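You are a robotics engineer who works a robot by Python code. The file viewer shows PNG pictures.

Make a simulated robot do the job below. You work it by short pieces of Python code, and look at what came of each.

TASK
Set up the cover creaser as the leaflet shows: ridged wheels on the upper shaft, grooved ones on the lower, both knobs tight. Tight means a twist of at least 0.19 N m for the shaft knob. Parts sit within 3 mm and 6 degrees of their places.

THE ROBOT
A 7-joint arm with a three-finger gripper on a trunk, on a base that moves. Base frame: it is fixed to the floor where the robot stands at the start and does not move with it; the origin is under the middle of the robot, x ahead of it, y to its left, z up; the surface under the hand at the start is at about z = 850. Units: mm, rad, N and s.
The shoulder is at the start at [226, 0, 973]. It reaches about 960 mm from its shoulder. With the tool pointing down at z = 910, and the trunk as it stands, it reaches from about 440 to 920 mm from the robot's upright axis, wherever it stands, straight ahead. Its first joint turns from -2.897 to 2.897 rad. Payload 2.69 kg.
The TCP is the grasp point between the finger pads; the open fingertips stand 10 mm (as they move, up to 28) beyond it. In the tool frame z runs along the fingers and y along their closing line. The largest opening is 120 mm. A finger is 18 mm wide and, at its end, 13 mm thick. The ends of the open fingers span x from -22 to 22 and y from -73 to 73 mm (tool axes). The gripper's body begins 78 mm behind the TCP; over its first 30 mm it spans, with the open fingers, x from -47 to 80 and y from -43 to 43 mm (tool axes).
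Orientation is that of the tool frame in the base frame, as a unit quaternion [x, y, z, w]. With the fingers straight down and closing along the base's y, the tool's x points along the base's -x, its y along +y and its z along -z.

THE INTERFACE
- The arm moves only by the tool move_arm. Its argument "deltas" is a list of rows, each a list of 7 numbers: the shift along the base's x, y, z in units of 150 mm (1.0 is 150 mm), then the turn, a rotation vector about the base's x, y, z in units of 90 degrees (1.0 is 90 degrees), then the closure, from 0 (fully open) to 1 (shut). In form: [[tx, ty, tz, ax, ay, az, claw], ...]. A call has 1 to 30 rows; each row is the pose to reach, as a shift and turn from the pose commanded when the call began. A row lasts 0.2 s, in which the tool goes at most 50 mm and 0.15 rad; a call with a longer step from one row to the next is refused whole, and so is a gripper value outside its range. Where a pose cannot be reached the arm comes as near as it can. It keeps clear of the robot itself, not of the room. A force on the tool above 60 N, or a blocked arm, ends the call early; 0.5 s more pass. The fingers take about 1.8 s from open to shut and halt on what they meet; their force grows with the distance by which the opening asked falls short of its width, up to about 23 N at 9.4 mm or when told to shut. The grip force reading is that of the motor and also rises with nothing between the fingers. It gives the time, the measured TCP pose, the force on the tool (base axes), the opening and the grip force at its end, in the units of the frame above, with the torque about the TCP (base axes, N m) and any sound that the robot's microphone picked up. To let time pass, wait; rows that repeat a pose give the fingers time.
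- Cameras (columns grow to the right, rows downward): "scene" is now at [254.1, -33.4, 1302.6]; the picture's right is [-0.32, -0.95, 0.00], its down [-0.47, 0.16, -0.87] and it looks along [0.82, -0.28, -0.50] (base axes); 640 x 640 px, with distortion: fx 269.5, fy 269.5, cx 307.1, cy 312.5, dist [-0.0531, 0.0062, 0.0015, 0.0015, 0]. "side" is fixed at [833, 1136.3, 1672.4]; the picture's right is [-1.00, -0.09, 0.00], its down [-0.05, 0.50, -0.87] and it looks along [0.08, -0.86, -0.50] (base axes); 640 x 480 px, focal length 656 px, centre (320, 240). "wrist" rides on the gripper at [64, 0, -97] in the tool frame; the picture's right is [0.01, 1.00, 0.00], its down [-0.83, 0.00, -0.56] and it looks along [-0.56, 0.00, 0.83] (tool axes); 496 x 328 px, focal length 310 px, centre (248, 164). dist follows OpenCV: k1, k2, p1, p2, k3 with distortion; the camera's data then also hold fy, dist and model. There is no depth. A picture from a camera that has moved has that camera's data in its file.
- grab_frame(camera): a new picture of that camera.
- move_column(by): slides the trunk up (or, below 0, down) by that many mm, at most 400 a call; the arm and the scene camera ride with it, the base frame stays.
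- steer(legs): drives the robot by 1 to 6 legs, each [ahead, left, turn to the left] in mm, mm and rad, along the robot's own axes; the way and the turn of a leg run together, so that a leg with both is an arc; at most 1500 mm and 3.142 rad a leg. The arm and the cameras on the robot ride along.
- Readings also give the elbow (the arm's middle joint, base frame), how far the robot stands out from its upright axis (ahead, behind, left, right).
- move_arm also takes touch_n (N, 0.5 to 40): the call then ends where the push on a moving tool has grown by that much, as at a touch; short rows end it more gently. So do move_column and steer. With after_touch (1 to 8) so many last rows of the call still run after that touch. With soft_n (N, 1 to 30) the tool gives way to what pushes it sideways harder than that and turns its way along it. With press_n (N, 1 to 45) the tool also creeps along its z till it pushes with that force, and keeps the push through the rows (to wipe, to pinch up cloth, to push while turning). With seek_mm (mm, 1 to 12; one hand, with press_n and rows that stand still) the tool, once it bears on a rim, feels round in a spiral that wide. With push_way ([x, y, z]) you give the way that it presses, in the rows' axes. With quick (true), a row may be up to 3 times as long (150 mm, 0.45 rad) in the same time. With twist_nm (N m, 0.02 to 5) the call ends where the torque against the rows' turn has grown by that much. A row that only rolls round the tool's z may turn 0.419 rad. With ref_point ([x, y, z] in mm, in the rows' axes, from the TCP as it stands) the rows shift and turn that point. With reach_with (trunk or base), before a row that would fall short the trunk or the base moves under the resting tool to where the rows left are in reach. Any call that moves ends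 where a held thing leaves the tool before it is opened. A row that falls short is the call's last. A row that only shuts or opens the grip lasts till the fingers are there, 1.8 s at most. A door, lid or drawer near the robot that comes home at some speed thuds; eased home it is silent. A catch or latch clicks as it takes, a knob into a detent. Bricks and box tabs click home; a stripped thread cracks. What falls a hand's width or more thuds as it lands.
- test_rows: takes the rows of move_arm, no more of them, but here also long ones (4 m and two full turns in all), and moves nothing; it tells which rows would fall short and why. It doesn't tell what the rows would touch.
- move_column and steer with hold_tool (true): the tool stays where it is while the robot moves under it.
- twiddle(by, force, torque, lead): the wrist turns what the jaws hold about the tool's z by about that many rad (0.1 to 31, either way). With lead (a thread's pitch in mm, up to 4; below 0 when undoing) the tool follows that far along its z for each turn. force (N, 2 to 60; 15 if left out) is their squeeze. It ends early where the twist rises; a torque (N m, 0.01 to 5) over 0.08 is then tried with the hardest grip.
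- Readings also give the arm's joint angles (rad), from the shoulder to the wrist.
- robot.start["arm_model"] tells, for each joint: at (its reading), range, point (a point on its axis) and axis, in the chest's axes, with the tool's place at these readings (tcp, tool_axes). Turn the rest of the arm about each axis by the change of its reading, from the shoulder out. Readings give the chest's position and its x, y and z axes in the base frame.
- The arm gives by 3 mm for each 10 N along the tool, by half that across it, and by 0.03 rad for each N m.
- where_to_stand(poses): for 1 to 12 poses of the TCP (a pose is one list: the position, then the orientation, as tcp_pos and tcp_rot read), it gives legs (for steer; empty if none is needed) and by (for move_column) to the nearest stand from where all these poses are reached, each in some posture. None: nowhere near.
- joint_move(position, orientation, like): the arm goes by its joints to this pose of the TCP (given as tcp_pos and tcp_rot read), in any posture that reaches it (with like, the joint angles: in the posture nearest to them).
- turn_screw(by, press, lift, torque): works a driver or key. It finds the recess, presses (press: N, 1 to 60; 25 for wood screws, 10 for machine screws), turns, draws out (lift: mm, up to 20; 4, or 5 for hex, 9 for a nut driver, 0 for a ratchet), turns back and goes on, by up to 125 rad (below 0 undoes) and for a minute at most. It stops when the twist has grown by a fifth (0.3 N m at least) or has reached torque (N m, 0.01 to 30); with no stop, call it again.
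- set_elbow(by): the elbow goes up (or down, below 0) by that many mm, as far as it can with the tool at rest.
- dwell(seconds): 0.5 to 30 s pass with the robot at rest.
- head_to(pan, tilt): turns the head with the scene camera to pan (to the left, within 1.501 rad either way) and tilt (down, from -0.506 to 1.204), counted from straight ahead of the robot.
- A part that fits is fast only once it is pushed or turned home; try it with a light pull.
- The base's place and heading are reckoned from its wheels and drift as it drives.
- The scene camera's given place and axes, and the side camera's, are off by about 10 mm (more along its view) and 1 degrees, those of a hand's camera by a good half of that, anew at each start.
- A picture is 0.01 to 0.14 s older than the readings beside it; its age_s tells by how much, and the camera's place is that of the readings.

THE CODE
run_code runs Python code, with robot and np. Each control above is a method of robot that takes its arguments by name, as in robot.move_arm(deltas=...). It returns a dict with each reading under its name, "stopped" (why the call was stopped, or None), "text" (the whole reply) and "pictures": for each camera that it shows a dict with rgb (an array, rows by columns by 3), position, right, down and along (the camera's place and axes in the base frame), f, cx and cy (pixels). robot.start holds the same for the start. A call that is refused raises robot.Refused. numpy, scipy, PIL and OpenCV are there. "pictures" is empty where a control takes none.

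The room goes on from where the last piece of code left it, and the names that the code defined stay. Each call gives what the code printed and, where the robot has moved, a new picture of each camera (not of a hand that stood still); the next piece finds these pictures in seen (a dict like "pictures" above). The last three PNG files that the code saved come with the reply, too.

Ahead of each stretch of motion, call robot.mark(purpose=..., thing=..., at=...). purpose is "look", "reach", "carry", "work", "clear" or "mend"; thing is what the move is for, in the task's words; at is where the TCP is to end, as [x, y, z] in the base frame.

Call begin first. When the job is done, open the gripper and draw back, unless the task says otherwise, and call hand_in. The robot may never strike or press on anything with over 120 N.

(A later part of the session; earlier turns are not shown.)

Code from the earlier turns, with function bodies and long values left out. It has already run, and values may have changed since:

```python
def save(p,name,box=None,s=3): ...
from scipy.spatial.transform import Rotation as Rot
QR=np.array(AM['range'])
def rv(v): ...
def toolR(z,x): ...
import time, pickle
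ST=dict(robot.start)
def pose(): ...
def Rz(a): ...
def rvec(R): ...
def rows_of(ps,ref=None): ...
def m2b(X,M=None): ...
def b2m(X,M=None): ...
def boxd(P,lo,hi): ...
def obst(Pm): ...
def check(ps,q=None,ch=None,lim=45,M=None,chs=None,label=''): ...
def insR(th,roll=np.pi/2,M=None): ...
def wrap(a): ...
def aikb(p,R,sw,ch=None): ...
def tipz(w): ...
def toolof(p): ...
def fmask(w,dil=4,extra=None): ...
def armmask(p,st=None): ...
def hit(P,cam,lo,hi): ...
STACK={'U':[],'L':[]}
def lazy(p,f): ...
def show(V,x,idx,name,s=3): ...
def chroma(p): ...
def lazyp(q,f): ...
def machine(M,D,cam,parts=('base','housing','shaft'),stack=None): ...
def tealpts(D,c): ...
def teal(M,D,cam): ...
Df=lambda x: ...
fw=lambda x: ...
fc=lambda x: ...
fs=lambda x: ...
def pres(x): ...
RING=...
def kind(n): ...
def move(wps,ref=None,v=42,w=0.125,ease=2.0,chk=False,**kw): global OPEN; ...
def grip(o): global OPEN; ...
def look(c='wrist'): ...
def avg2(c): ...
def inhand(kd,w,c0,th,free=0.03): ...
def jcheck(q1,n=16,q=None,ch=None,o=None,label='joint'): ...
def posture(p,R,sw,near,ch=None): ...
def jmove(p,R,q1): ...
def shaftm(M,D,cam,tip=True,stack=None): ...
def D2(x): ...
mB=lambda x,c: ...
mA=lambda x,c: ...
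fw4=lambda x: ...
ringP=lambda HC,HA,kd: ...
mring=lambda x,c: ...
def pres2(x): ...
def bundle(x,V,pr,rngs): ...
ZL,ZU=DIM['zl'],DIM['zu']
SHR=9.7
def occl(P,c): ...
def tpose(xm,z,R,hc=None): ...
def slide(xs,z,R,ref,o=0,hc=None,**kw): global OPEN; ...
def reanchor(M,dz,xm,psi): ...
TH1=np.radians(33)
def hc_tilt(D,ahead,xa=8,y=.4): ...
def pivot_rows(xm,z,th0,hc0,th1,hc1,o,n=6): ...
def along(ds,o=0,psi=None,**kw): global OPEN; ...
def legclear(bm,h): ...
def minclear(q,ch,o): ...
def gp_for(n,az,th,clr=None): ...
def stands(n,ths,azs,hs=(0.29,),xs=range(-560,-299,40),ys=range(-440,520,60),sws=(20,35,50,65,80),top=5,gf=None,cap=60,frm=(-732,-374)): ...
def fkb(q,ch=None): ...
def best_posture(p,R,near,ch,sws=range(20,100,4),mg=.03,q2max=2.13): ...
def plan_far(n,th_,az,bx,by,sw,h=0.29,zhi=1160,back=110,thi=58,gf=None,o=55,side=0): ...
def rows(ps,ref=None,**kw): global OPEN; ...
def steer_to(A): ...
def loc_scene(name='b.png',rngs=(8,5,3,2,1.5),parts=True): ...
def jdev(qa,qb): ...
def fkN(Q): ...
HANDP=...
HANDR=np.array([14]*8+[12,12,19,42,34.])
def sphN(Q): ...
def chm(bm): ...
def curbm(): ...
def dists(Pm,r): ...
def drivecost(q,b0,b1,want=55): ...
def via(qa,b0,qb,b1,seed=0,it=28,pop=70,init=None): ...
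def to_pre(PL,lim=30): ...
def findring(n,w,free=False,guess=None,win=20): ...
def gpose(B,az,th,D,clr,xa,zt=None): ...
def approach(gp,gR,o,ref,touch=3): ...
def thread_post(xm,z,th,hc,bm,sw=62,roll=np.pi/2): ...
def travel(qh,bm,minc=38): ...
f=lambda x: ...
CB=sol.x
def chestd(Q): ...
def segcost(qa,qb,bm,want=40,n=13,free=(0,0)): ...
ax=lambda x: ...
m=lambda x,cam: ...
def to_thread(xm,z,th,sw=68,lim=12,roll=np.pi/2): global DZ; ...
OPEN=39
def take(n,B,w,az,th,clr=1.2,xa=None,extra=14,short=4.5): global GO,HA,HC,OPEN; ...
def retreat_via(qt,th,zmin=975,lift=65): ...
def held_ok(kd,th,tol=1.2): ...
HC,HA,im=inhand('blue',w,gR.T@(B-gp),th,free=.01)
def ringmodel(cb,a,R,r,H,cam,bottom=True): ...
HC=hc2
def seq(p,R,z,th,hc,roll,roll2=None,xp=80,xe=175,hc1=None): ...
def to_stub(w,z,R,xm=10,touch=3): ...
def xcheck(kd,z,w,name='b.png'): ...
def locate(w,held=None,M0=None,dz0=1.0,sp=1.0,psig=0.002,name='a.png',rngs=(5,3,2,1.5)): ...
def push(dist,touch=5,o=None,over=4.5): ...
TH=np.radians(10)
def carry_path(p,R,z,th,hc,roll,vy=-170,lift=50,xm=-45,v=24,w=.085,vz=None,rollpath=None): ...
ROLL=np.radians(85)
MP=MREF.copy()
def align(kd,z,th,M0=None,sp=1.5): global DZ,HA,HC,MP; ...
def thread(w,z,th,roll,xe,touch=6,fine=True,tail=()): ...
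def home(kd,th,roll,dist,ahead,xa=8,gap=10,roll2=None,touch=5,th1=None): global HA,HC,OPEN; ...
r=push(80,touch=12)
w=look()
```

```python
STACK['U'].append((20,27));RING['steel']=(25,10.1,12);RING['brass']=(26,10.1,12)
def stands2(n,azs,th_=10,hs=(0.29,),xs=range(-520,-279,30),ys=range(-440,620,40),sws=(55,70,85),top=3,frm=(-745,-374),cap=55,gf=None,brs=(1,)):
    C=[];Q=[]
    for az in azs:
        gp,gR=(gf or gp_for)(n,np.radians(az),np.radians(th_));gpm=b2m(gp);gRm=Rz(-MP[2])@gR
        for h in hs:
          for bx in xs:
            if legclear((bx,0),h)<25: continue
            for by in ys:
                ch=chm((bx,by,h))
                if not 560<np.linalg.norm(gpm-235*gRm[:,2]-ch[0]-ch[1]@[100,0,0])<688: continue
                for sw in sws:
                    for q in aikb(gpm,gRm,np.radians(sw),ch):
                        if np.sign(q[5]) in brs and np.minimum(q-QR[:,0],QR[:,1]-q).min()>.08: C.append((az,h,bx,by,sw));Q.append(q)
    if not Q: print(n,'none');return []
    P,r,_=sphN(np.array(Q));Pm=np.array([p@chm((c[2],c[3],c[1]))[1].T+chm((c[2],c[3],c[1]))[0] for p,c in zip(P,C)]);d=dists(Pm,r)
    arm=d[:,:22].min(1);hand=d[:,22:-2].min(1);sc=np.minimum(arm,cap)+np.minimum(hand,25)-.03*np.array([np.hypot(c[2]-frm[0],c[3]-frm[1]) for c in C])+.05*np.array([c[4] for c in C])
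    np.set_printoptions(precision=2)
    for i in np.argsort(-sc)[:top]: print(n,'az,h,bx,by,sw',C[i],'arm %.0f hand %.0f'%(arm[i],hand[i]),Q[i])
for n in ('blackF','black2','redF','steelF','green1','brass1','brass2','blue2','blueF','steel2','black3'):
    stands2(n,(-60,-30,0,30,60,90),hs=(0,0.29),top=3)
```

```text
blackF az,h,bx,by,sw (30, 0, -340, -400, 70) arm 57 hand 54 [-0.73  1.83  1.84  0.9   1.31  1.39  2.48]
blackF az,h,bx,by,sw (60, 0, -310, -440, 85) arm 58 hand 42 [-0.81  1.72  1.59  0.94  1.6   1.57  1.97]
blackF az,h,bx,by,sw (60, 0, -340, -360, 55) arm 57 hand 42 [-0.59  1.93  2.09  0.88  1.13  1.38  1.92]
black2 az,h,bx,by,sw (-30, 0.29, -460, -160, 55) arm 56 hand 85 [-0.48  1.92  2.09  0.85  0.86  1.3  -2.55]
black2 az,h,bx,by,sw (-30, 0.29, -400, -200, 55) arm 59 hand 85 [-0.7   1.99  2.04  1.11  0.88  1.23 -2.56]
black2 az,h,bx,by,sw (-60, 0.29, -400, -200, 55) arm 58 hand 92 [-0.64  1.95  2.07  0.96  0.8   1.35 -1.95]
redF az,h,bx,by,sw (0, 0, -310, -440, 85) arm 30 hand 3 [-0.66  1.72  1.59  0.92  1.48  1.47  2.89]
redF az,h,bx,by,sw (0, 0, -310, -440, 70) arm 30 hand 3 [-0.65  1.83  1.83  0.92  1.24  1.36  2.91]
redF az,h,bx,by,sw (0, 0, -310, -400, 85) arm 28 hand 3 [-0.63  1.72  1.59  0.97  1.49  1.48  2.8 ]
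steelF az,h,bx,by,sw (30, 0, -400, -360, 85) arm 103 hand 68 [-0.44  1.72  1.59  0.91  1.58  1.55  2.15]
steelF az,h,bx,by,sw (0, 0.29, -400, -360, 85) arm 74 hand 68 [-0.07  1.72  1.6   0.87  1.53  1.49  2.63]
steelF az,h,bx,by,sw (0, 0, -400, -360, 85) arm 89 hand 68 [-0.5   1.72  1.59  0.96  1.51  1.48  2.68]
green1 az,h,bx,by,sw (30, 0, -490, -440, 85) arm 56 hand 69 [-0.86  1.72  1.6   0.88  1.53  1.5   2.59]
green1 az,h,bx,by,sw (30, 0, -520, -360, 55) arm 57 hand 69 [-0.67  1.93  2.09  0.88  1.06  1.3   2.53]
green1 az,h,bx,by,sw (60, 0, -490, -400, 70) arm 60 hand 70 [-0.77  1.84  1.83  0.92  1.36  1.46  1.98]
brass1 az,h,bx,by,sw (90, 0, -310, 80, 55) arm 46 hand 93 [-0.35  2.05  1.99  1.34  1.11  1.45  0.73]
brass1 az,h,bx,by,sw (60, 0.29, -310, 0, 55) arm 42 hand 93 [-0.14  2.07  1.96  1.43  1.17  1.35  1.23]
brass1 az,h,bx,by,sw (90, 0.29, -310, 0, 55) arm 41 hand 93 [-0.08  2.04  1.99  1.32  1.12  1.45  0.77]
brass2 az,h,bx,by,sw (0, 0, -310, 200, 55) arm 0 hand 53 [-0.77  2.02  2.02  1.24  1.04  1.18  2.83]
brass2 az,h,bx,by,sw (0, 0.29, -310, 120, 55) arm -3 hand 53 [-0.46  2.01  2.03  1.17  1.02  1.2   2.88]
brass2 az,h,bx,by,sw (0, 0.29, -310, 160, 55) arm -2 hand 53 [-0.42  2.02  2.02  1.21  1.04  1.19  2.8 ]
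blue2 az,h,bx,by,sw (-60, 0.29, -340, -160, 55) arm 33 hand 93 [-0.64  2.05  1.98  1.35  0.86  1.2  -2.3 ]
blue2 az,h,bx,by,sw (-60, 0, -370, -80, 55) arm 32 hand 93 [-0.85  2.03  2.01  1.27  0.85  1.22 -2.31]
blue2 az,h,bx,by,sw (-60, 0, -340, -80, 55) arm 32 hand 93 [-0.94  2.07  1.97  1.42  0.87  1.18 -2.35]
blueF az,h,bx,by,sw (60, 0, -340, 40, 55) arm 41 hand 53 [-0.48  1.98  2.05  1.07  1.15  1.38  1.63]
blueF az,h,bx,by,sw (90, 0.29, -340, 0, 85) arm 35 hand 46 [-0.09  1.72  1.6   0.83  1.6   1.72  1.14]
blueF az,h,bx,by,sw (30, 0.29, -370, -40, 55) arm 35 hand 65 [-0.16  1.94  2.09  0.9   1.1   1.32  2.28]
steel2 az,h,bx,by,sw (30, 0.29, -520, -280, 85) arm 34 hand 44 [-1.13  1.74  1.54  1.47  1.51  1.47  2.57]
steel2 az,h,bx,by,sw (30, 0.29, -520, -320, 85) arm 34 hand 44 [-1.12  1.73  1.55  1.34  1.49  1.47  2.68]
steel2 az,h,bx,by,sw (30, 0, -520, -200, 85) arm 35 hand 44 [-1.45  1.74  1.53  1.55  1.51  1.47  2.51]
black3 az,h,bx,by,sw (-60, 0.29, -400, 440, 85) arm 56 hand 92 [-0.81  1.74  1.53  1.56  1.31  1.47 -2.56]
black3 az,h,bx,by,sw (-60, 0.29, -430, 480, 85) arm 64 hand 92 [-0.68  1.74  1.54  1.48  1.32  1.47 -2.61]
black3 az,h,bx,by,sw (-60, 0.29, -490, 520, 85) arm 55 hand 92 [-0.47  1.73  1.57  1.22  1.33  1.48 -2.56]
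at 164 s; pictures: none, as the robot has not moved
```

```python
RD0=toolR([0,0,-1],[-1,0,0])
def R6(v):
    v=np.atleast_2d(v);return Rot.from_rotvec(np.c_[v[:,3:5],np.zeros(len(v))]).as_matrix()@RD0@Rot.from_rotvec(np.c_[np.zeros((len(v),2)),v[:,5]]).as_matrix()
def v6(pm,Rm,near):
    z=Rm[:,2];a=np.cross([0,0,-1.],z);n=np.linalg.norm(a);s=a/n*np.arctan2(n,-z[2]) if n>1e-9 else np.zeros(3);T=(rv(s)@RD0).T@Rm;rho=np.arctan2(T[1,0],T[0,0])
    return np.r_[pm,s[:2],near+wrap(rho-near)]
def cur6(near=None):
    p,R=pose();q=ST['joint angles'];return v6(b2m(p),Rz(-MP[2])@R,(q[6]-2.7) if near is None else near)
def ikN(Q,p,R,it=3):
    for _ in range(it):
        pp,RR,pts,ax=fkN(Q);e=np.c_[(p-pp)/300,Rot.from_matrix(R@RR.transpose(0,2,1)).as_rotvec()]
        J=np.concatenate([np.cross(ax,pp[:,None]-pts)/300,ax],2).transpose(0,2,1)
        dq=np.einsum('nji,nj->ni',J,np.linalg.solve(J@J.transpose(0,2,1)+2e-4*np.eye(6),e[...,None])[...,0]);Q=Q+dq*np.minimum(1,.4/(np.abs(dq).max(1,keepdims=True)+1e-9))
    return Q,np.abs(e).max(1)
def curve(Wp,K):
    """Wp: N x m x 6 control points of a clamped quadratic B-spline -> N x K x 6"""
    from scipy.interpolate import BSpline
    m=Wp.shape[1];k=min(2,m-1);t=np.r_[[0]*k,np.linspace(0,1,m-k+1),[1]*k];Bm=BSpline.design_matrix(np.linspace(0,1,K+1)[1:]-1e-9,t,k).toarray();return np.einsum('km,nmc->nkc',Bm,Wp)
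def selfd(P,r):
    b=boxd(P[:,3:].reshape(-1,3),[-150,-CB[1],CB[2]],[CB[0],CB[1],CB[3]+90]).reshape(len(P),-1)-r[3:]
    lg=np.minimum(*[np.hypot(P[:,4:,0]-3,P[:,4:,1]-s*146) for s in(1,-1)])-25-r[4:]+np.clip(P[:,4:,2]-200,0,None)
    hd=np.linalg.norm(P[:,11:]-[90,0,330],axis=2)-r[11:]-140
    return np.minimum(np.minimum(b.min(1),lg.min(1)),hd.min(1))
def track(Q,V,bm,want,wantarm=40,relax=(True,True)):
    """V: N x K x 6. returns final Q, cost, info"""
    cp,cR=chm(bm);N,K,_=V.shape;Qs=[];es=[];Q0=Q
    for k in range(K):
        Q,e=ikN(Q,(V[:,k,:3]-cp)@cR,cR.T@R6(V[:,k]));Qs.append(Q);es.append(e)
    Qs=np.stack(Qs,1);P,r,tp=sphN(Qs.reshape(-1,7));d=dists(P@cR.T+cp,r).reshape(N,K,-1);sd=selfd(P,r).reshape(N,K)
    wv=np.r_[np.full(22,wantarm),np.full(d.shape[2]-22,want)].astype(float)[None,None]*np.ones((N,K,1));s=np.cumsum(np.linalg.norm(np.diff(V[:,:,:3],axis=1,prepend=V[:,:1,:3]),axis=2),1)[...,None]
    if relax[0]: wv=np.minimum(wv,d[:,:1]-2+.5*s)
    if relax[1]: wv[:,:,22:]=np.minimum(wv,d[:,-1:]-2+.25*(s[:,-1:]-s))[:,:,22:]
    mg=np.minimum(Qs-QR[:,0],(QR[:,1]-[0,.03,.25,0,0,0,0])-Qs);mg[...,3]=np.minimum(mg[...,3],Qs[...,3]-.55);step=np.abs(np.diff(np.concatenate([Q0[:,None],Qs],1),axis=1))
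    c=.1*np.clip(wv-d,0,None).max((1,2))+25*np.clip(.09-mg,0,None).max((1,2))+30*np.max(es,0)+.1*np.clip(4-sd,0,None).max(1)+.25*np.linalg.norm(step*[1,1,.7,.7,.4,.5,.3],axis=2).sum(1)+s[:,-1,0]/500+2*np.clip(.25-np.abs(Qs[...,5]),0,None).max(1)
    return Q,c,dict(arm=d[:,:,:22].min((1,2)),hand=d[:,:,22:].min((1,2)),short=np.clip(wv-d,0,None).max((1,2)),mg=mg.min((1,2)),self=sd.min(1),len=s[:,-1,0],step=step.max((1,2)))
def driveN(Q,b0,b1,want=45):
    P,r,_=sphN(Q);ds=[]
    for t in np.linspace(0,1,max(4,int(np.hypot(*(np.array(b1)-b0)[:2])/35))): cp,cR=chm(b0+(np.array(b1)-b0)*t);ds.append(dists(P@cR.T+cp,r)[:,3:].min(1))
    d=np.min(ds,0);return .1*np.clip(want-d,0,None),d
def shift6(V,b0,b1):
    (c0,R0_),(c1,R1_)=chm(b0),chm(b1);V=V.copy();A=R1_@R0_.T;V[...,:3]=(V[...,:3]-c0)@A.T+c1;dh=b1[2]-b0[2];V[...,3:5]=V[...,3:5]@A[:2,:2].T;V[...,5]-=dh;return V
def cem(f,m,sig,it=14,pop=120,seed=0):
    rs=np.random.RandomState(seed);sig=np.array(sig,float);z=np.zeros(len(m));Cv=np.eye(len(m));best=(1e9,None)
    for k in range(it):
        Z=rs.multivariate_normal(z,Cv,pop);Z[0]=z
        if best[1] is not None: Z[1]=best[1]
        c=np.nan_to_num(f(m+Z*sig),nan=1e6);i=np.argsort(c)[:pop//6]
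        if c[i[0]]<=best[0]: best=(c[i[0]],Z[i[0]].copy())
        Cv=.6*Cv+.4*((Z[i]-z).T@(Z[i]-z)/len(i))+1e-6*np.eye(len(m));z=Z[i].mean(0)
    return m+best[1]*sig,best[0]
SG=np.array([45,45,45,.2,.25,.5])
def plan(qa,va,b0,vb,b1,T=None,c1=None,c2=None,tail=None,it=14,lead=None,want=30,tailarm=22):
    """rows from va to a travel pose T at stand b0, a drive to b1 (if T is given), rows on to vb; tail: further poses checked for reach and arm clearance"""
    b0=np.array(b0,float);b1=np.array(b1,float);drive=T is not None;lead=va[None] if lead is None else np.array([va,lead])
    if drive: m=np.r_[(lead[-1]+T)/2 if c1 is None else c1,T,(shift6(np.array(T),b0,b1)+vb)/2 if c2 is None else c2];sig=np.tile(SG,3)
    else: m=np.r_[lead[-1]*.65+vb*.35 if c1 is None else c1,lead[-1]*.3+vb*.7 if c2 is None else c2];sig=np.tile(SG,2)
    def ctrl(X):
        N=len(X);X=X.reshape(N,-1,6);L=np.tile(lead,(N,1,1));e=np.tile(vb,(N,1,1))
        return (np.concatenate([L,X[:,:2]],1),np.concatenate([shift6(X[:,1:2],b0,b1),X[:,2:],e],1)) if drive else (np.concatenate([L,X,e],1),)
    def f(X,rep=False):
        W_=ctrl(X);Q=np.tile(qa,(len(X),1));Q,c,i1=track(Q,curve(W_[0],18 if drive else 28),b0,want,relax=(True,not drive));out=[i1];qs=[Q[0]]
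        if drive:
            cd,dd=driveN(Q,b0,b1);Q,c2_,i2=track(Q,curve(W_[1],18),b1,want,relax=(False,True));c=c+cd+c2_;out+=[{'drive':dd},i2];qs.append(Q[0])
        if tail is not None:
            Q,c3,i3=track(Q,np.tile(tail,(len(X),1,1)),b1,-200,tailarm,relax=(False,False));c=c+c3;out.append(i3);qs.append(Q[0])
        if rep:
            np.set_printoptions(precision=2)
            for o in out: print('  ',{k:round(float(v[0]),2) for k,v in o.items()})
            print('   q',*qs);return qs
        return c
    x,c=cem(f,m,sig,it);print('plan cost %.2f'%c);qs=f(x[None],True);W_=[w[0] for w in ctrl(x[None])]
    for w in W_: print('   ctrl',[[round(float(v),1 if j>2 else None) for j,v in enumerate(a)] for a in w[1:]])
    return W_,qs
def rows6(Wp,o0,o1=None,v=24,w=.085,wr=.14,ease=2.5,t_open=(0,1)):
    V=np.r_[Wp[:1],curve(Wp[None],300)[0]];Rs=R6(V);d=np.diff(V,axis=0);rel=Rot.from_matrix(Rs[:-1].transpose(0,2,1)@Rs[1:]).as_rotvec()
    ds=np.maximum.reduce([np.linalg.norm(d[:,:3],axis=1)/v,np.linalg.norm(rel[:,:2],axis=1)/w,np.linalg.norm(rel,axis=1)/wr])+1e-6;s=np.r_[0,np.cumsum(ds)];L=s[-1];e=min(ease,L);T=L+e;n=int(np.ceil(T));out=[];o1=o0 if o1 is None else o1
    for k in range(1,n+1):
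        t=T*k/n;u=t*t/(2*e) if t<e else L-(T-t)**2/(2*e) if t>T-e else t-e/2;x=np.array([np.interp(u,s,V[:,j]) for j in range(6)])
        out.append((m2b(x[:3]),Rz(MP[2])@R6(x)[0],o0+(o1-o0)*float(np.clip((u/L-t_open[0])/(t_open[1]-t_open[0]),0,1))))
    return out
def t6(xm,z,th,roll,hc,near):
    R=insR(th,roll,np.zeros(3));return v6(np.array([xm,0,z])-R@hc,R,near)
def tail6(z,th,roll,hc,near,xp,xe=None,hc1=None,roll2=None,x0=-50):
    a=t6(x0,z,th,roll,hc,near);b_=t6(xp,z,th,roll,hc,near);L=[a+(b_-a)*u for u in np.linspace(0,1,5)[1:]]
    if xe: 
        roll2=roll if roll2 is None else roll2;c=t6(xp,z,TH1,roll2,hc1,b_[5]);d=t6(xe,z,TH1,roll2,hc1,b_[5]);L+=[b_+(c-b_)*u for u in np.linspace(0,1,7)[1:]]+[c+(d-c)*u for u in(.33,.66,1)]
    return np.array(L)
def g6(n,az,th,near=None):
    gp,gR=gp_for(n,np.radians(az),th);g=v6(b2m(gp),Rz(-MP[2])@gR,-np.radians(az) if near is None else near);pre=g.copy();pre[:3]-=58*R6(g)[0][:,2];return g,pre
g,pre=g6('blackF',30,TH);bF=np.array([-340,-400,0.]);va=cur6();print(va,g)
lead=va.copy();lead[:3]-=90*R6(va)[0][:,2]
t=time.time();Wo,qs=plan(np.array(ST['joint angles']),va,curbm(),pre,bF,T=np.array([120,-200,1030,0,-.5,-.8]),tail=np.array([(pre+g)/2,g]),lead=lead,tailarm=40);print(time.time()-t)
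```

```text
[ 132.23   -7.02 1026.6     0.48   -1.07   -2.69] [ 561.89 -183.63  881.91    0.09   -0.15   -0.52]
plan cost 1.08
   {'arm': 111.13, 'hand': -46.96, 'short': 0.0, 'mg': 0.09, 'self': 99.3, 'len': 131.93, 'step': 0.13}
   {'drive': 46.62}
   {'arm': 42.34, 'hand': 32.3, 'short': 0.0, 'mg': 0.15, 'self': 84.27, 'len': 188.49, 'step': 0.08}
   {'arm': 56.19, 'hand': -24.82, 'short': 0.0, 'mg': 0.21, 'self': 87.82, 'len': 29.0, 'step': 0.04}
   q [-0.68  1.39  0.77  1.48  1.96  1.87  1.4 ] [-0.68  1.55  1.03  0.9   2.05  1.83  2.52] [-0.69  1.47  1.06  0.9   2.09  1.75  2.53]
   ctrl [[57, -41, 1062, 0.5, -1.1, -2.7], [97, -76, 1031, 0.1, -0.7, -2.1], [65, -104, 1021, -0.1, -0.5, -1.5]]
   ctrl [[535, -277, 980, -0.4, -0.3, -0.7], [553, -189, 939, 0.1, -0.2, -0.5]]
4.751766681671143
at 164 s; pictures: none, as the robot has not moved
```

```python
import inspect
from PIL import Image
for c in ('scene','side','wrist'):
    p=look(c);Image.fromarray(np.clip(p['rgb'],0,255).astype(np.uint8)).resize((p['rgb'].shape[1]*2,p['rgb'].shape[0]*2),Image.LANCZOS).save(c+'.png')
print(ST['text'] if 'text' in ST else ST)
print(cur6(),curbm())
```

```text
time: 163.9
tcp_pos: [739.8, -333.9, 1026.6]
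tcp_rot: [0.806, -0.212, 0.449, -0.323]
ft_force: [0.0, -0.2, 1.1]
ft_torque: [-0.01, -0.02, -0.03]
width: 53.5
finger_force: 23.2
joint angles: [-0.723, 1.068, 0.761, 1.747, 2.775, 1.353, 0.391]
elbow: [277.0, -351.1, 875.9]
joints allow a turn about the tool's z of: [3.665, -3.491]
trunk travel left (down, up): [-603.0, 10.0]
robot x, y, heading: [-155.3, -654.4, 0.231]
stands out: [980.0, 306.0, 306.0, 306.0]
chest position: [-29.7, -626.8, 1026.5]
chest axes: [[0.973, 0.2306, 0.0002], [-0.2306, 0.973, 0.0001], [-0.0001, -0.0001, 1.0]]
head pan, tilt: [0.002, 0.499]
[ 132.23   -7.02 1026.6     0.48   -1.07   -2.69] [-742.2  -380.23    0.29]
at 164 s; pictures: scene.png, side.png, wrist.png
```

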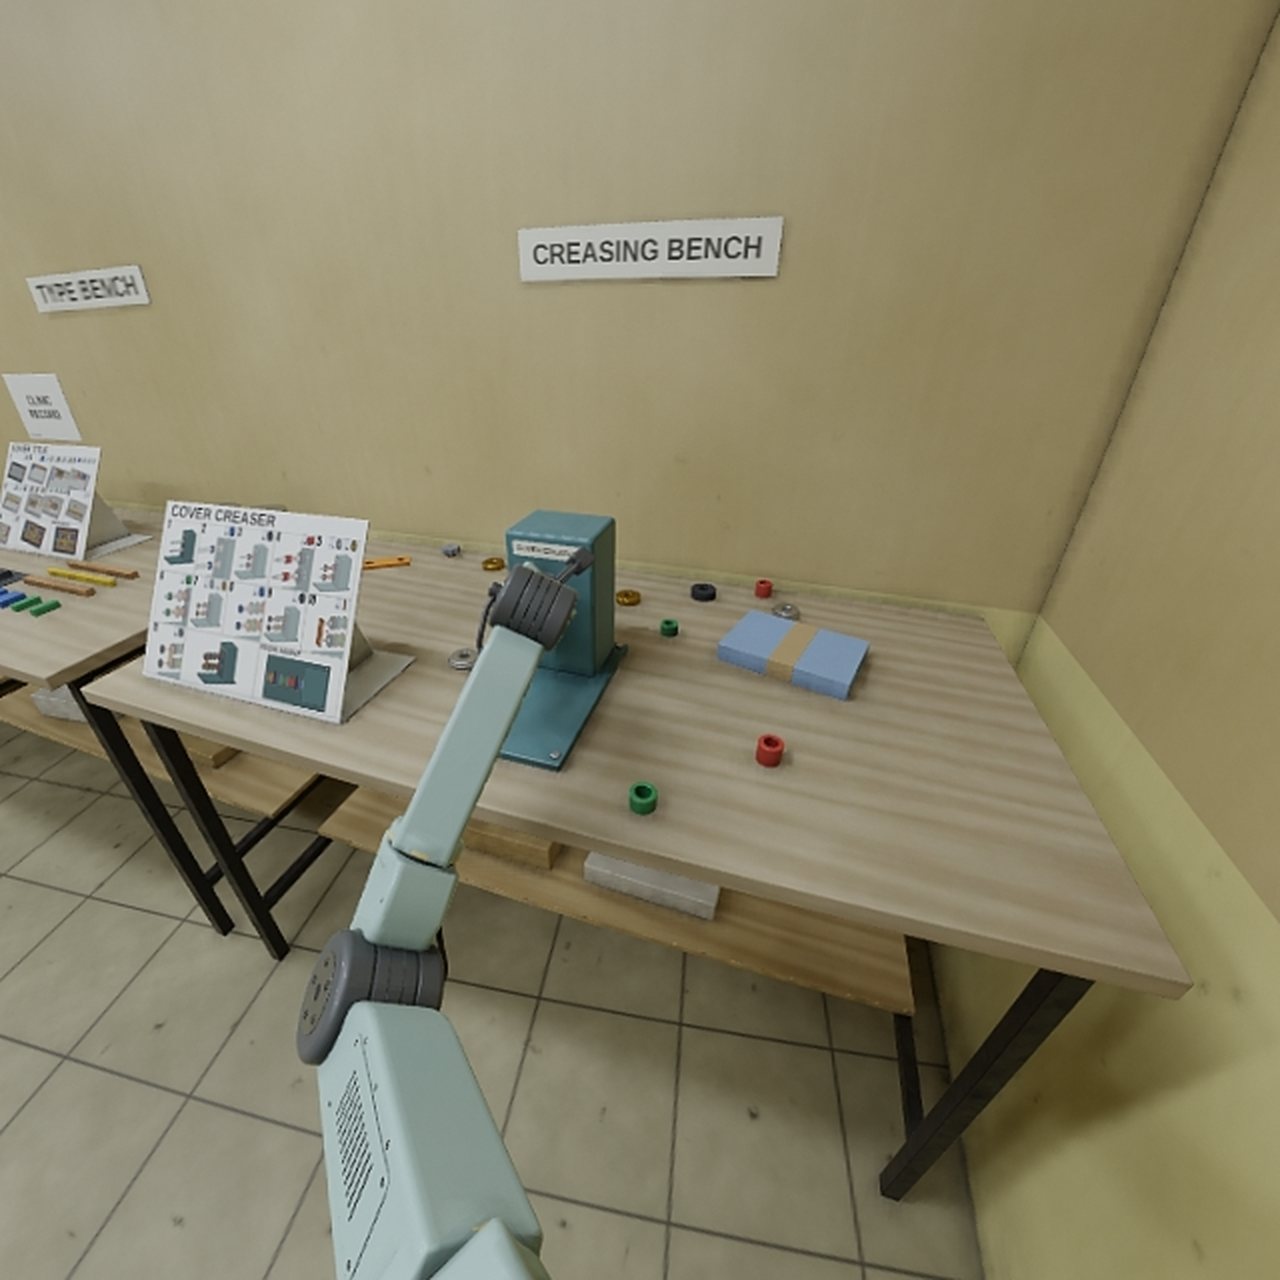

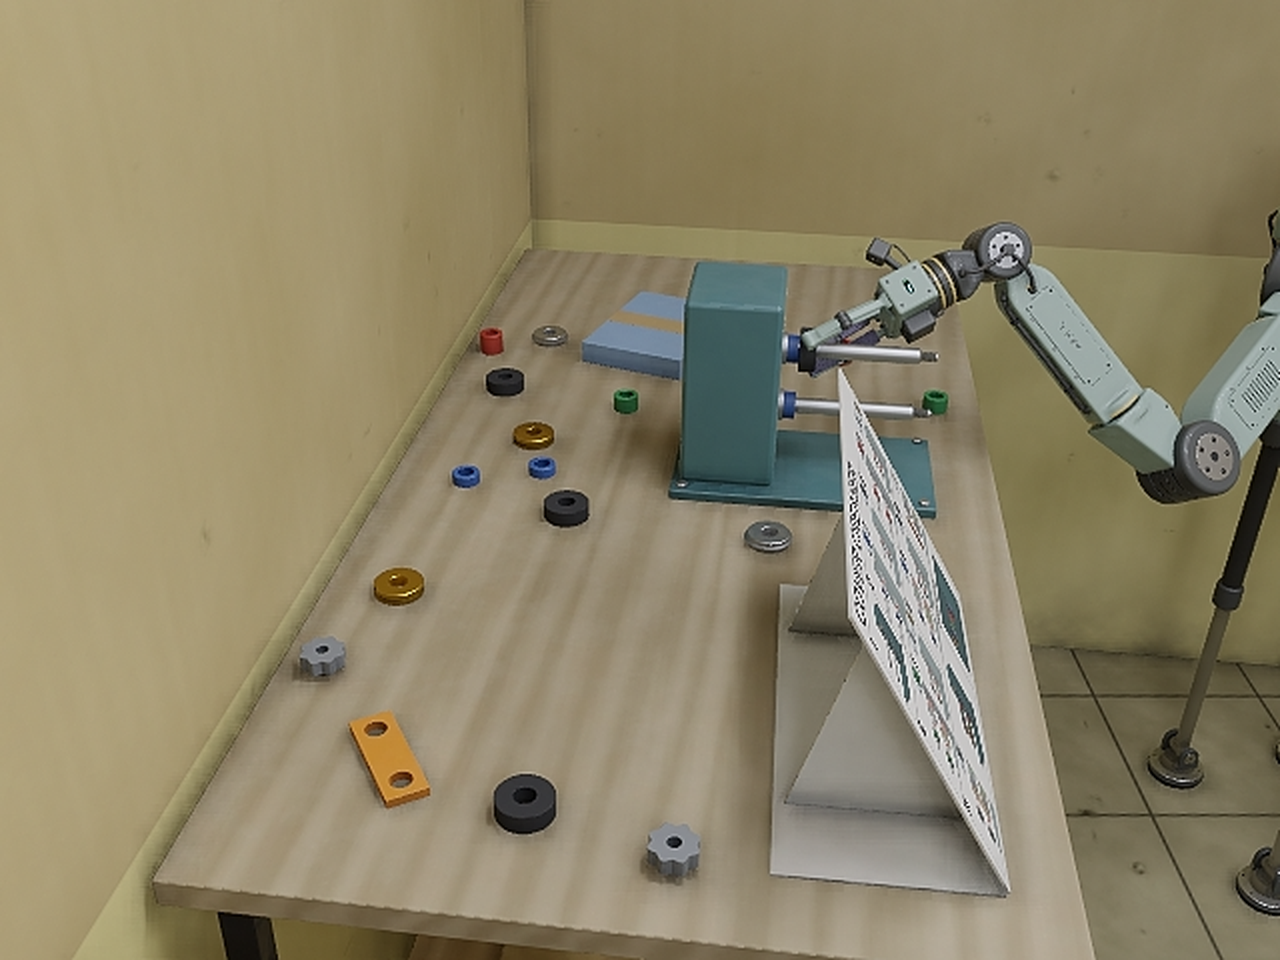

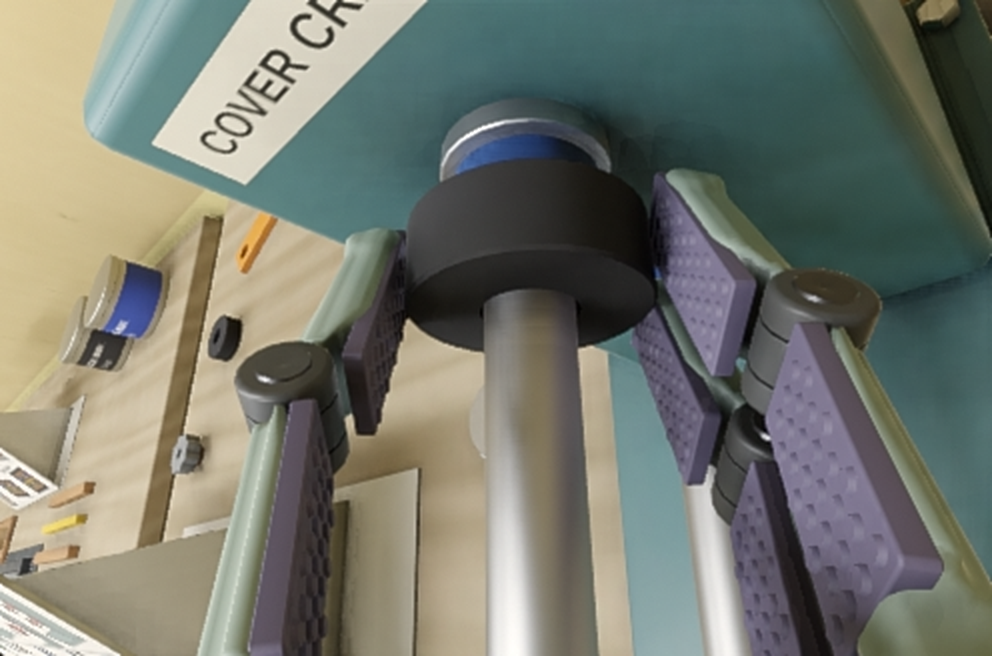

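```python
print(HANDP,HANDR,SHR,CB)
def cyl(P,x0,x1,z,r):
    a=np.maximum(x0-P[:,0],P[:,0]-x1);b_=np.hypot(P[:,1],P[:,2]-z)-r
    return np.hypot(np.maximum(a,0),np.maximum(b_,0))+np.minimum(np.maximum(a,b_),0)
def sethand(o,held=None):
    global HANDP,HANDR
    L=[([xx,yy,zz],14) for xx in(-15,15) for yy in(-30,0,30) for zz in(-91,-115)]+[([-36,0,-92],12),([-36,0,-112],12),([64,0,-97],19)]
    for xx,sg in((0,-1),(13,1),(-13,1)): L+=[([xx,sg*(o/2+11),-26],12),([xx,sg*(o/2+8),0],10),([xx,sg*(o/2+7),tipz(o)-9],9)]
    if held: L+=[([1,0,tipz(o)-held[0]/2],held[1])]*2
    else: L+=[([0,0,-90],10)]*2
    HANDP=np.array([l[0] for l in L],float);HANDR=np.array([l[1] for l in L],float)
def dists(Pm,r):
    sh=Pm.shape[:2];P=Pm.reshape(-1,3);o=obst(P);o['table']=o['table']-2
    for k,z in(('U',ZU),('L',ZL)):
        o['shaft'+k]=cyl(P,0,180,z,10);x=176
        for i,(h,rr) in enumerate(STACK[k]): o['st%s%d'%(k,i)]=cyl(P,x-h,x,z,rr);x-=h
    return np.min(list(o.values()),0).reshape(sh)-r
sethand(54)
A_=np.array([-745,-374,.29])
hc0=np.array([1,0,29.]);th1=TH1
def hc33(D,ahead,xa): return np.array([xa,0,tipz(D)])-np.array([-np.sin(TH1),0,-np.cos(TH1)])*ahead
res=[]
for roll,roll2 in((90,90),(90,75),(-90,-90),(-90,-75),(-75,-75)):
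  for bm in [(-745,-374,.29),(-745,-374,0),(-700,-450,.29),(-760,-250,.29),(-760,-100,0.),(-760,0,0),(-650,-480,.29),(-650,-480,.6),(-800,-300,.29)]:
    a=t6(-50,ZL,TH,np.radians(roll),hc0,0);T=tail6(ZL,TH,np.radians(roll),hc0,a[5],70,162,hc33(54,3.5,7),np.radians(roll2))
    for sw in (30,50,70,85,100):
      for q in aikb(a[:3],R6(a)[0],np.radians(sw),chm(bm)):
        if np.minimum(q-QR[:,0],QR[:,1]-q).min()<.05: continue
        Q,c,i=track(q[None],T[None],np.array(bm),-200,22,relax=(False,False))
        res.append((float(c[0]),roll,roll2,bm,sw,q,Q[0],{k:round(float(v[0]),2) for k,v in i.items()}))
res.sort(key=lambda a:a[0])
for r_ in [a for a in res if a[5][5]>0][:12]+[a for a in res if a[5][5]<0][:4]: print('%.2f'%r_[0],*r_[1:7],{k:r_[7][k] for k in('arm','mg','self','step')})
```

```text
[[ -15.  -30.  -91.]
 [ -15.  -30. -115.]
 [ -15.   30.  -91.]
 [ -15.   30. -115.]
 [  15.  -30.  -91.]
 [  15.  -30. -115.]
 [  15.   30.  -91.]
 [  15.   30. -115.]
 [ -36.    0.  -92.]
 [ -36.    0. -112.]
 [  64.    0.  -97.]
 [   0.    0.  -30.]
 [   0.    0.   18.]] [14. 14. 14. 14. 14. 14. 14. 14. 12. 12. 19. 42. 34.] 9.7 [110.16  97.21  95.59 170.37]
0.67 -90 -75 (-650, -480, 0.6) 100 [-1.64  1.32  1.65  2.03  0.36  0.38 -0.11] [-0.88  1.41  1.49  1.2   0.38  0.86  0.07] {'arm': 71.15, 'mg': 0.57, 'self': 27.66, 'step': 0.11}
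0.68 -90 -90 (-650, -480, 0.6) 100 [-1.64  1.32  1.65  2.03  0.36  0.38 -0.11] [-0.87  1.33  1.45  1.16  0.28  0.9  -0.01] {'arm': 35.34, 'mg': 0.57, 'self': 27.66, 'step': 0.11}
0.68 -90 -90 (-650, -480, 0.6) 85 [-1.61  1.54  1.79  2.03 -0.34  0.38  0.5 ] [-0.85  1.58  1.84  1.16 -0.32  0.91  0.31] {'arm': 36.04, 'mg': 0.47, 'self': 33.26, 'step': 0.11}
0.69 -90 -75 (-650, -480, 0.6) 85 [-1.61  1.54  1.79  2.03 -0.34  0.38  0.5 ] [-0.86  1.67  1.86  1.2  -0.22  0.84  0.41] {'arm': 71.24, 'mg': 0.43, 'self': 33.26, 'step': 0.11}
0.69 -75 -75 (-650, -480, 0.6) 100 [-1.64  1.33  1.63  2.05  0.51  0.38 -0.01] [-0.88  1.4   1.47  1.2   0.41  0.87  0.05] {'arm': 71.19, 'mg': 0.56, 'self': 27.96, 'step': 0.11}
0.70 -90 -75 (-650, -480, 0.6) 70 [-1.55  1.75  1.93  2.03 -0.87  0.51  0.93] [-0.78  1.83  2.14  1.2  -0.61  0.91  0.62] {'arm': 72.12, 'mg': 0.18, 'self': 24.09, 'step': 0.11}
0.70 -90 -90 (-650, -480, 0.6) 70 [-1.55  1.75  1.93  2.03 -0.87  0.51  0.93] [-0.78  1.74  2.11  1.16 -0.69  0.99  0.5 ] {'arm': 37.13, 'mg': 0.2, 'self': 30.35, 'step': 0.12}
0.70 -75 -75 (-650, -480, 0.6) 70 [-1.56  1.77  1.91  2.05 -0.82  0.46  1.12] [-0.77  1.84  2.16  1.2  -0.65  0.92  0.64] {'arm': 72.22, 'mg': 0.15, 'self': 22.17, 'step': 0.11}
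0.74 -75 -75 (-650, -480, 0.6) 85 [-1.62  1.55  1.76  2.05 -0.23  0.35  0.62] [-0.86  1.67  1.86  1.2  -0.22  0.84  0.41] {'arm': 71.23, 'mg': 0.43, 'self': 32.84, 'step': 0.11}
0.76 -90 -75 (-700, -450, 0.29) 70 [-1.78  1.74  1.93  1.9  -0.81  0.54  0.83] [-1.    1.76  2.14  0.96 -0.55  1.02  0.52] {'arm': 71.64, 'mg': 0.17, 'self': 3.39, 'step': 0.13}
0.76 -90 -90 (-700, -450, 0.29) 70 [-1.78  1.74  1.93  1.9  -0.81  0.54  0.83] [-0.99  1.68  2.12  0.9  -0.63  1.09  0.39] {'arm': 36.46, 'mg': 0.2, 'self': 3.39, 'step': 0.14}
0.79 -90 -90 (-745, -374, 0.29) 70 [-1.69  1.76  1.93  2.07 -1.27  0.42  1.3 ] [-0.9   1.78  2.23  1.08 -0.88  0.96  0.56] {'arm': 37.59, 'mg': 0.09, 'self': 18.76, 'step': 0.22}
0.64 90 75 (-760, -250, 0.29) 70 [-1.41  1.79  1.98  2.51  0.46 -1.04  2.66] [-0.73  1.68  1.79  1.86 -0.14 -1.35  2.71] {'arm': 71.26, 'mg': 0.13, 'self': 27.71, 'step': 0.11}
0.65 90 90 (-760, -250, 0.29) 70 [-1.41  1.79  1.98  2.51  0.46 -1.04  2.66] [-0.69  1.67  1.88  1.84  0.03 -1.42  2.82] {'arm': 36.07, 'mg': 0.13, 'self': 27.71, 'step': 0.11}
0.65 90 75 (-800, -300, 0.29) 70 [-1.4   1.78  1.95  2.33  0.48 -0.88  2.59] [-0.71  1.72  1.84  1.67 -0.16 -1.17  2.67] {'arm': 71.37, 'mg': 0.31, 'self': 29.11, 'step': 0.12}
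0.65 90 90 (-800, -300, 0.29) 70 [-1.4   1.78  1.95  2.33  0.48 -0.88  2.59] [-0.68  1.69  1.91  1.66  0.02 -1.25  2.77] {'arm': 36.29, 'mg': 0.23, 'self': 29.11, 'step': 0.12}
at 164 s; pictures: none, as the robot has not moved
```

```python
def track(Q,V,bm,want,wantarm=40,relax=(True,True),bias=0.):
    """V: N x K x 6. returns final Q, cost, info"""
    cp,cR=chm(bm);N,K,_=V.shape;Qs=[];es=[];Q0=Q
    for k in range(K):
        Q,e=ikN(Q,(V[:,k,:3]-cp)@cR,cR.T@R6(V[:,k]));Qs.append(Q);es.append(e)
    Qs=np.stack([Q0]+Qs,1);P,r,tp=sphN(Qs.reshape(-1,7));Pm=P@cR.T+cp;d=dists(Pm,r).reshape(N,K+1,-1);sd=selfd(P,r).reshape(N,K+1)[:,1:];tp=tp.reshape(N,K+1,3)
    wv=np.r_[np.full(22,wantarm),np.full(d.shape[2]-22,want)].astype(float)[None,None]*np.ones((N,K+1,1));s=np.cumsum(np.linalg.norm(np.diff(tp,axis=1,prepend=tp[:,:1]),axis=2),1)[...,None]
    if relax[0]: wv=np.minimum(wv,np.maximum(d[:,:1],0)-2+.15*s)
    if relax[1]: wv[:,:,22:]=np.minimum(wv,np.maximum(d[:,-1:],0)-2+.25*(s[:,-1:]-s))[:,:,22:]
    step=np.abs(np.diff(Qs,axis=1));Qs=Qs[:,1:];d=d[:,1:];wv=wv[:,1:]
    mg=np.minimum(Qs-QR[:,0],(QR[:,1]-[0,.03,.25,0,0,0,0])-Qs);mg[...,3]=np.minimum(mg[...,3],Qs[...,3]-.55)
    c=.15*np.clip(wv-d,0,None).max((1,2))+25*np.clip(.09-mg,0,None).max((1,2))+30*np.max(es,0)+.1*np.clip(4-sd,0,None).max(1)+.25*np.linalg.norm(step*[1,1,.7,.7,.4,.5,.3],axis=2).sum(1)+s[:,-1,0]/500+W6*np.clip(.25-np.abs(Qs[...,5]),0,None).max(1)
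    return Q,c,dict(arm=d[:,:,:22].min((1,2)),hand=d[:,:,22:].min((1,2)),short=np.clip(wv-d,0,None).max((1,2)),mg=mg.min((1,2)),self=sd.min(1),len=s[:,-1,0],step=step.max((1,2)))
W6=0.
sethand(66)
qa=np.array(ST['joint angles']);va=cur6();ex=va.copy();ex[:3]-=95*R6(va)[0][:,2]
g,pre=g6('blackF',30,TH);bF=np.array([-340,-400,0.]);print(va,g,pre)
T0=np.array([60,-200,1080,.1,-.5,-1.4])
Wo,qs=plan(qa,va,curbm(),pre,bF,T=T0,lead=ex,tail=np.array([pre+(g-pre)*u for u in(.5,1)]),it=18)
```

```text
[ 132.23   -7.02 1026.6     0.48   -1.07   -2.69] [ 561.89 -183.63  881.91    0.09   -0.15   -0.52] [ 553.16 -188.67  939.03    0.09   -0.15   -0.52]
plan cost 1.16
   {'arm': 114.38, 'hand': 9.66, 'short': 0.0, 'mg': 0.09, 'self': 88.95, 'len': 129.46, 'step': 0.12}
   {'drive': 45.17}
   {'arm': 52.33, 'hand': 59.13, 'short': 0.0, 'mg': 0.11, 'self': 81.84, 'len': 196.74, 'step': 0.12}
   {'arm': 53.15, 'hand': 2.01, 'short': 0.0, 'mg': 0.23, 'self': 85.4, 'len': 58.0, 'step': 0.04}
   q [-0.68  1.5   0.89  1.48  2.05  1.85  1.51] [-0.7   1.57  1.08  0.9   2.01  1.81  2.51] [-0.7   1.49  1.11  0.9   2.04  1.73  2.52]
   ctrl [[53, -43, 1064, 0.5, -1.1, -2.7], [96, -71, 1044, 0.4, -0.7, -1.9], [75, -90, 1038, 0.1, -0.5, -1.4]]
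   ctrl [[527, -327, 1019, 0.0, -0.3, -1.2], [553, -189, 939, 0.1, -0.2, -0.5]]
at 164 s; pictures: none, as the robot has not moved
```

```python
def arcb(b0,b1,t):
    b0=np.array(b0,float);b1=np.array(b1,float);th=b1[2]-b0[2]
    if abs(th)<1e-3: return b0+(b1-b0)*t
    c=(b1[0]-b0[0])+1j*(b1[1]-b0[1]);z=c*(np.exp(1j*th*t)-1)/(np.exp(1j*th)-1);return np.array([b0[0]+z.real,b0[1]+z.imag,b0[2]+th*t])
def driveN(Q,b0,b1,want=55):
    P,r,_=sphN(Q);ds=[]
    for t in np.linspace(0,1,max(4,int(np.hypot(*(np.array(b1)-b0)[:2])/35))): cp,cR=chm(arcb(b0,b1,t));ds.append(dists(P@cR.T+cp,r)[:,3:].min(1))
    d=np.min(ds,0);return .1*np.clip(want-d,0,None),d
Wo,qs=plan(qa,va,curbm(),pre,bF,T=np.array([70,-110,1040,.1,-.5,-1.4]),lead=ex,tail=np.array([pre+(g-pre)*u for u in(.5,1)]),it=18)
qg=qs[-1];sethand(54,(20,30));up=g.copy();up[2]+=80
for roll,roll2,near,bm in((90,75,-1.57,A_),(90,75,-1.57,(-800,-300,.29)),(-90,-75,-4.7,A_),(-90,-75,1.57,A_)):
    print(roll,near,bm);vb=t6(-50,ZL,TH,np.radians(roll),hc0,near);tl=tail6(ZL,TH,np.radians(roll),hc0,near,70,162,hc33(54,3.5,7),np.radians(roll2))
    Wi,qi=plan(qg,g,bF,vb,bm,T=np.array([400,-380,1020,0,-.6,(near+g[5])/2]),lead=up,tail=tl,it=16)
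```

```text
plan cost 1.25
   {'arm': 114.37, 'hand': 9.52, 'short': 0.0, 'mg': 0.09, 'self': 88.46, 'len': 149.93, 'step': 0.11}
   {'drive': 55.36}
   {'arm': 54.31, 'hand': 58.07, 'short': 0.0, 'mg': 0.12, 'self': 81.92, 'len': 217.45, 'step': 0.11}
   {'arm': 53.24, 'hand': 2.01, 'short': 0.0, 'mg': 0.23, 'self': 85.47, 'len': 58.0, 'step': 0.04}
   q [-0.58  1.56  0.99  1.43  2.16  1.9   1.45] [-0.7   1.57  1.07  0.9   2.01  1.81  2.51] [-0.7   1.49  1.11  0.9   2.04  1.73  2.52]
   ctrl [[53, -43, 1064, 0.5, -1.1, -2.7], [102, -78, 1032, 0.3, -0.5, -1.5], [94, -114, 1032, 0.3, -0.4, -1.4]]
   ctrl [[553, -276, 974, -0.1, -0.1, -0.4], [553, -189, 939, 0.1, -0.2, -0.5]]
90 -1.57 [-745.   -374.      0.29]
plan cost 16.14
   {'arm': 49.71, 'hand': 0.3, 'short': 0.31, 'mg': 0.14, 'self': 78.14, 'len': 323.64, 'step': 0.07}
   {'drive': 55.72}
   {'arm': 175.24, 'hand': 31.72, 'short': 0.0, 'mg': 0.13, 'self': 4.2, 'len': 236.13, 'step': 0.11}
   {'arm': 39.96, 'hand': -39.59, 'short': 0.0, 'mg': -0.45, 'self': 24.09, 'len': 217.25, 'step': 0.13}
   q [-0.64  1.58  1.12  1.63  2.16  1.86  1.86] [-1.7   0.46  1.27  2.3   2.35  0.78  1.68] [-0.68  0.73  0.81  1.8   3.31  1.04  0.72]
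   ctrl [[562, -184, 962, 0.1, -0.2, -0.5], [524, -320, 1061, 0.1, -0.4, -0.8], [516, -409, 1012, 0.3, -0.5, -0.5]]
   ctrl [[-92, -94, 977, 0.5, -0.8, -1.0], [-79, -4, 944, 0.3, -1.5, -1.7]]
90 -1.57 (-800, -300, 0.29)
plan cost 19.57
   {'arm': 55.48, 'hand': 0.01, 'short': 0.56, 'mg': 0.1, 'self': 78.67, 'len': 375.87, 'step': 0.25}
   {'drive': 57.63}
   {'arm': 185.12, 'hand': 31.72, 'short': 0.0, 'mg': 0.09, 'self': 33.07, 'len': 235.7, 'step': 0.17}
   {'arm': 46.32, 'hand': -39.59, 'short': 0.0, 'mg': -0.58, 'self': 51.84, 'len': 217.25, 'step': 0.14}
   q [-0.43  1.58  1.02  1.49  2.3   1.91  1.01] [-1.51  0.51  1.36  2.33  2.77  0.77  1.32] [-0.5   0.82  0.84  1.67  3.44  1.1   0.55]
   ctrl [[562, -184, 962, 0.1, -0.2, -0.5], [538, -276, 1015, 0.0, -0.2, -0.5], [540, -474, 1050, 0.2, -0.6, -1.4]]
   ctrl [[-111, -74, 1001, 0.0, -1.3, -1.3], [-79, -4, 944, 0.3, -1.5, -1.7]]
-90 -4.7 [-745.   -374.      0.29]
plan cost 2.56
   {'arm': 47.75, 'hand': -0.13, 'short': 0.68, 'mg': 0.12, 'self': 82.92, 'len': 308.45, 'step': 0.18}
   {'drive': 56.02}
   {'arm': 120.97, 'hand': 31.72, 'short': 0.0, 'mg': 0.12, 'self': 96.25, 'len': 260.17, 'step': 0.18}
   {'arm': 49.93, 'hand': -39.59, 'short': 0.0, 'mg': 0.55, 'self': 99.31, 'len': 217.25, 'step': 0.13}
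   q [-0.52  1.41  0.7   1.3   1.93  1.89  0.49] [-0.85  0.34  0.15  2.07  1.84  1.28 -0.88] [-0.61  0.94  0.26  1.13  1.64  1.31 -0.32]
   ctrl [[562, -184, 962, 0.1, -0.2, -0.5], [547, -304, 992, -0.2, -0.4, -1.9], [531, -421, 1026, -0.3, -0.3, -2.1]]
   ctrl [[-89, -85, 965, -0.4, -0.9, -3.9], [-79, 4, 944, -0.3, -1.5, -4.5]]
-90 1.57 [-745.   -374.      0.29]
plan cost 25.92
   {'arm': 45.24, 'hand': -0.05, 'short': 0.62, 'mg': 0.13, 'self': 57.38, 'len': 363.51, 'step': 0.09}
   {'drive': 67.43}
   {'arm': 186.23, 'hand': 30.71, 'short': 0.0, 'mg': -0.33, 'self': -8.19, 'len': 265.08, 'step': 0.14}
   {'arm': 70.95, 'hand': -39.59, 'short': 0.0, 'mg': -0.37, 'self': 6.26, 'len': 217.25, 'step': 0.13}
   q [-0.69  1.83  1.42  2.08  2.39  1.88  2.54] [-1.78  1.39  1.7   2.07  3.18 -0.16  3.33] [-1.03  1.54  1.67  1.13  3.22 -0.75  3.36]
   ctrl [[562, -184, 962, 0.1, -0.2, -0.5], [516, -370, 1004, 0.2, -0.5, -0.3], [449, -456, 1042, 0.5, -1.0, 0.6]]
   ctrl [[-72, -124, 939, 0.2, -1.3, 0.9], [-79, 4, 944, -0.3, -1.5, 1.7]]
at 164 s; pictures: none, as the robot has not moved
```

```python
OUT={}
for az,bF in((60,(-330,-400,0.)),(90,(-320,-400,0.))):
    print('== az',az);sethand(66);g,pre=g6('blackF',az,TH)
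    Wo,qs=plan(qa,va,curbm(),pre,bF,T=np.array([80,-120,1035,.2,-.4,-1.9]),lead=ex,tail=np.array([pre+(g-pre)*u for u in(.5,1)]),it=16);OUT[az]=(Wo,qs,np.array(bF))
    qg=qs[-1];sethand(54,(20,30));up=g.copy();up[2]+=80;roll,roll2,near,bm=(-90,-75,-4.7,A_)
    vb=t6(-50,ZL,TH,np.radians(roll),hc0,near);tl=tail6(ZL,TH,np.radians(roll),hc0,near,70,162,hc33(54,3.5,7),np.radians(roll2))
    Wi,qi=plan(qg,g,bF,vb,bm,T=np.array([520,-400,1020,-.2,-.4,-2.8]),lead=up,tail=tl,it=16)
```

```text
== az 60
plan cost 1.28
   {'arm': 114.36, 'hand': 9.42, 'short': 0.0, 'mg': 0.09, 'self': 84.97, 'len': 157.76, 'step': 0.11}
   {'drive': 56.56}
   {'arm': 63.7, 'hand': 38.89, 'short': 0.0, 'mg': 0.1, 'self': 82.65, 'len': 228.54, 'step': 0.07}
   {'arm': 58.66, 'hand': 2.01, 'short': 0.0, 'mg': 0.17, 'self': 85.95, 'len': 58.0, 'step': 0.04}
   q [-0.62  1.58  1.    1.49  2.13  1.91  1.45] [-0.65  1.59  1.1   0.87  2.05  1.87  1.99] [-0.67  1.5   1.13  0.89  2.08  1.79  1.99]
   ctrl [[53, -43, 1064, 0.5, -1.1, -2.7], [116, -117, 1034, 0.2, -0.9, -1.8], [81, -116, 1042, 0.3, -0.4, -1.3]]
   ctrl [[568, -320, 939, 0.2, -0.2, -0.5], [558, -194, 939, 0.2, -0.1, -1.0]]
plan cost 2.50
   {'arm': 59.3, 'hand': 0.29, 'short': 0.33, 'mg': 0.12, 'self': 81.68, 'len': 305.93, 'step': 0.09}
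   {'drive': 54.84}
   {'arm': 170.04, 'hand': 31.72, 'short': 0.0, 'mg': 0.15, 'self': 88.43, 'len': 235.39, 'step': 0.24}
   {'arm': 51.9, 'hand': -39.59, 'short': 0.0, 'mg': 0.55, 'self': 94.92, 'len': 217.25, 'step': 0.13}
   q [-0.63  1.59  1.06  1.54  2.07  1.89  1.5 ] [-0.93  0.34  0.23  2.07  1.82  1.25 -0.89] [-0.64  0.95  0.33  1.13  1.59  1.28 -0.32]
   ctrl [[563, -185, 962, 0.2, -0.1, -1.0], [554, -375, 1060, -0.3, -0.4, -1.5], [523, -400, 1027, 0.2, -0.5, -0.9]]
   ctrl [[-86, -87, 985, -0.4, -1.3, -3.3], [-79, 4, 944, -0.3, -1.5, -4.5]]
== az 90
plan cost 1.83
   {'arm': 114.55, 'hand': 9.67, 'short': 0.0, 'mg': 0.09, 'self': 77.89, 'len': 166.87, 'step': 0.12}
   {'drive': 57.75}
   {'arm': 37.01, 'hand': 23.78, 'short': 2.99, 'mg': 0.09, 'self': 75.42, 'len': 220.63, 'step': 0.1}
   {'arm': 36.69, 'hand': 2.01, 'short': 0.0, 'mg': 0.12, 'self': 86.2, 'len': 58.0, 'step': 0.05}
   q [-0.62  1.66  1.14  1.52  2.12  1.9   1.64] [-0.58  1.62  1.13  0.73  2.06  1.91  1.52] [-0.62  1.53  1.16  0.8   2.08  1.85  1.5 ]
   ctrl [[53, -43, 1064, 0.5, -1.1, -2.7], [78, -118, 1061, 0.2, -1.0, -1.5], [80, -126, 1035, 0.4, -0.4, -1.1]]
   ctrl [[574, -235, 970, 0.2, -0.4, -0.2], [565, -196, 939, 0.2, -0.0, -1.6]]
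plan cost 2.60
   {'arm': 37.5, 'hand': 0.18, 'short': 0.42, 'mg': 0.1, 'self': 80.05, 'len': 333.24, 'step': 0.12}
   {'drive': 54.92}
   {'arm': 140.66, 'hand': 31.72, 'short': 0.0, 'mg': 0.12, 'self': 92.01, 'len': 269.44, 'step': 0.18}
   {'arm': 51.89, 'hand': -39.59, 'short': 0.0, 'mg': 0.55, 'self': 94.93, 'len': 217.25, 'step': 0.13}
   q [-0.53  1.49  0.85  1.38  2.05  1.9   0.08] [-0.93  0.34  0.23  2.07  1.82  1.25 -0.89] [-0.64  0.95  0.33  1.13  1.59  1.28 -0.32]
   ctrl [[565, -186, 962, 0.2, -0.0, -1.6], [569, -276, 1042, -0.1, -0.5, -2.4], [553, -425, 1030, -0.1, -0.4, -2.4]]
   ctrl [[-88, -102, 962, -0.6, -1.0, -4.2], [-79, 4, 944, -0.3, -1.5, -4.5]]
at 164 s; pictures: none, as the robot has not moved
```

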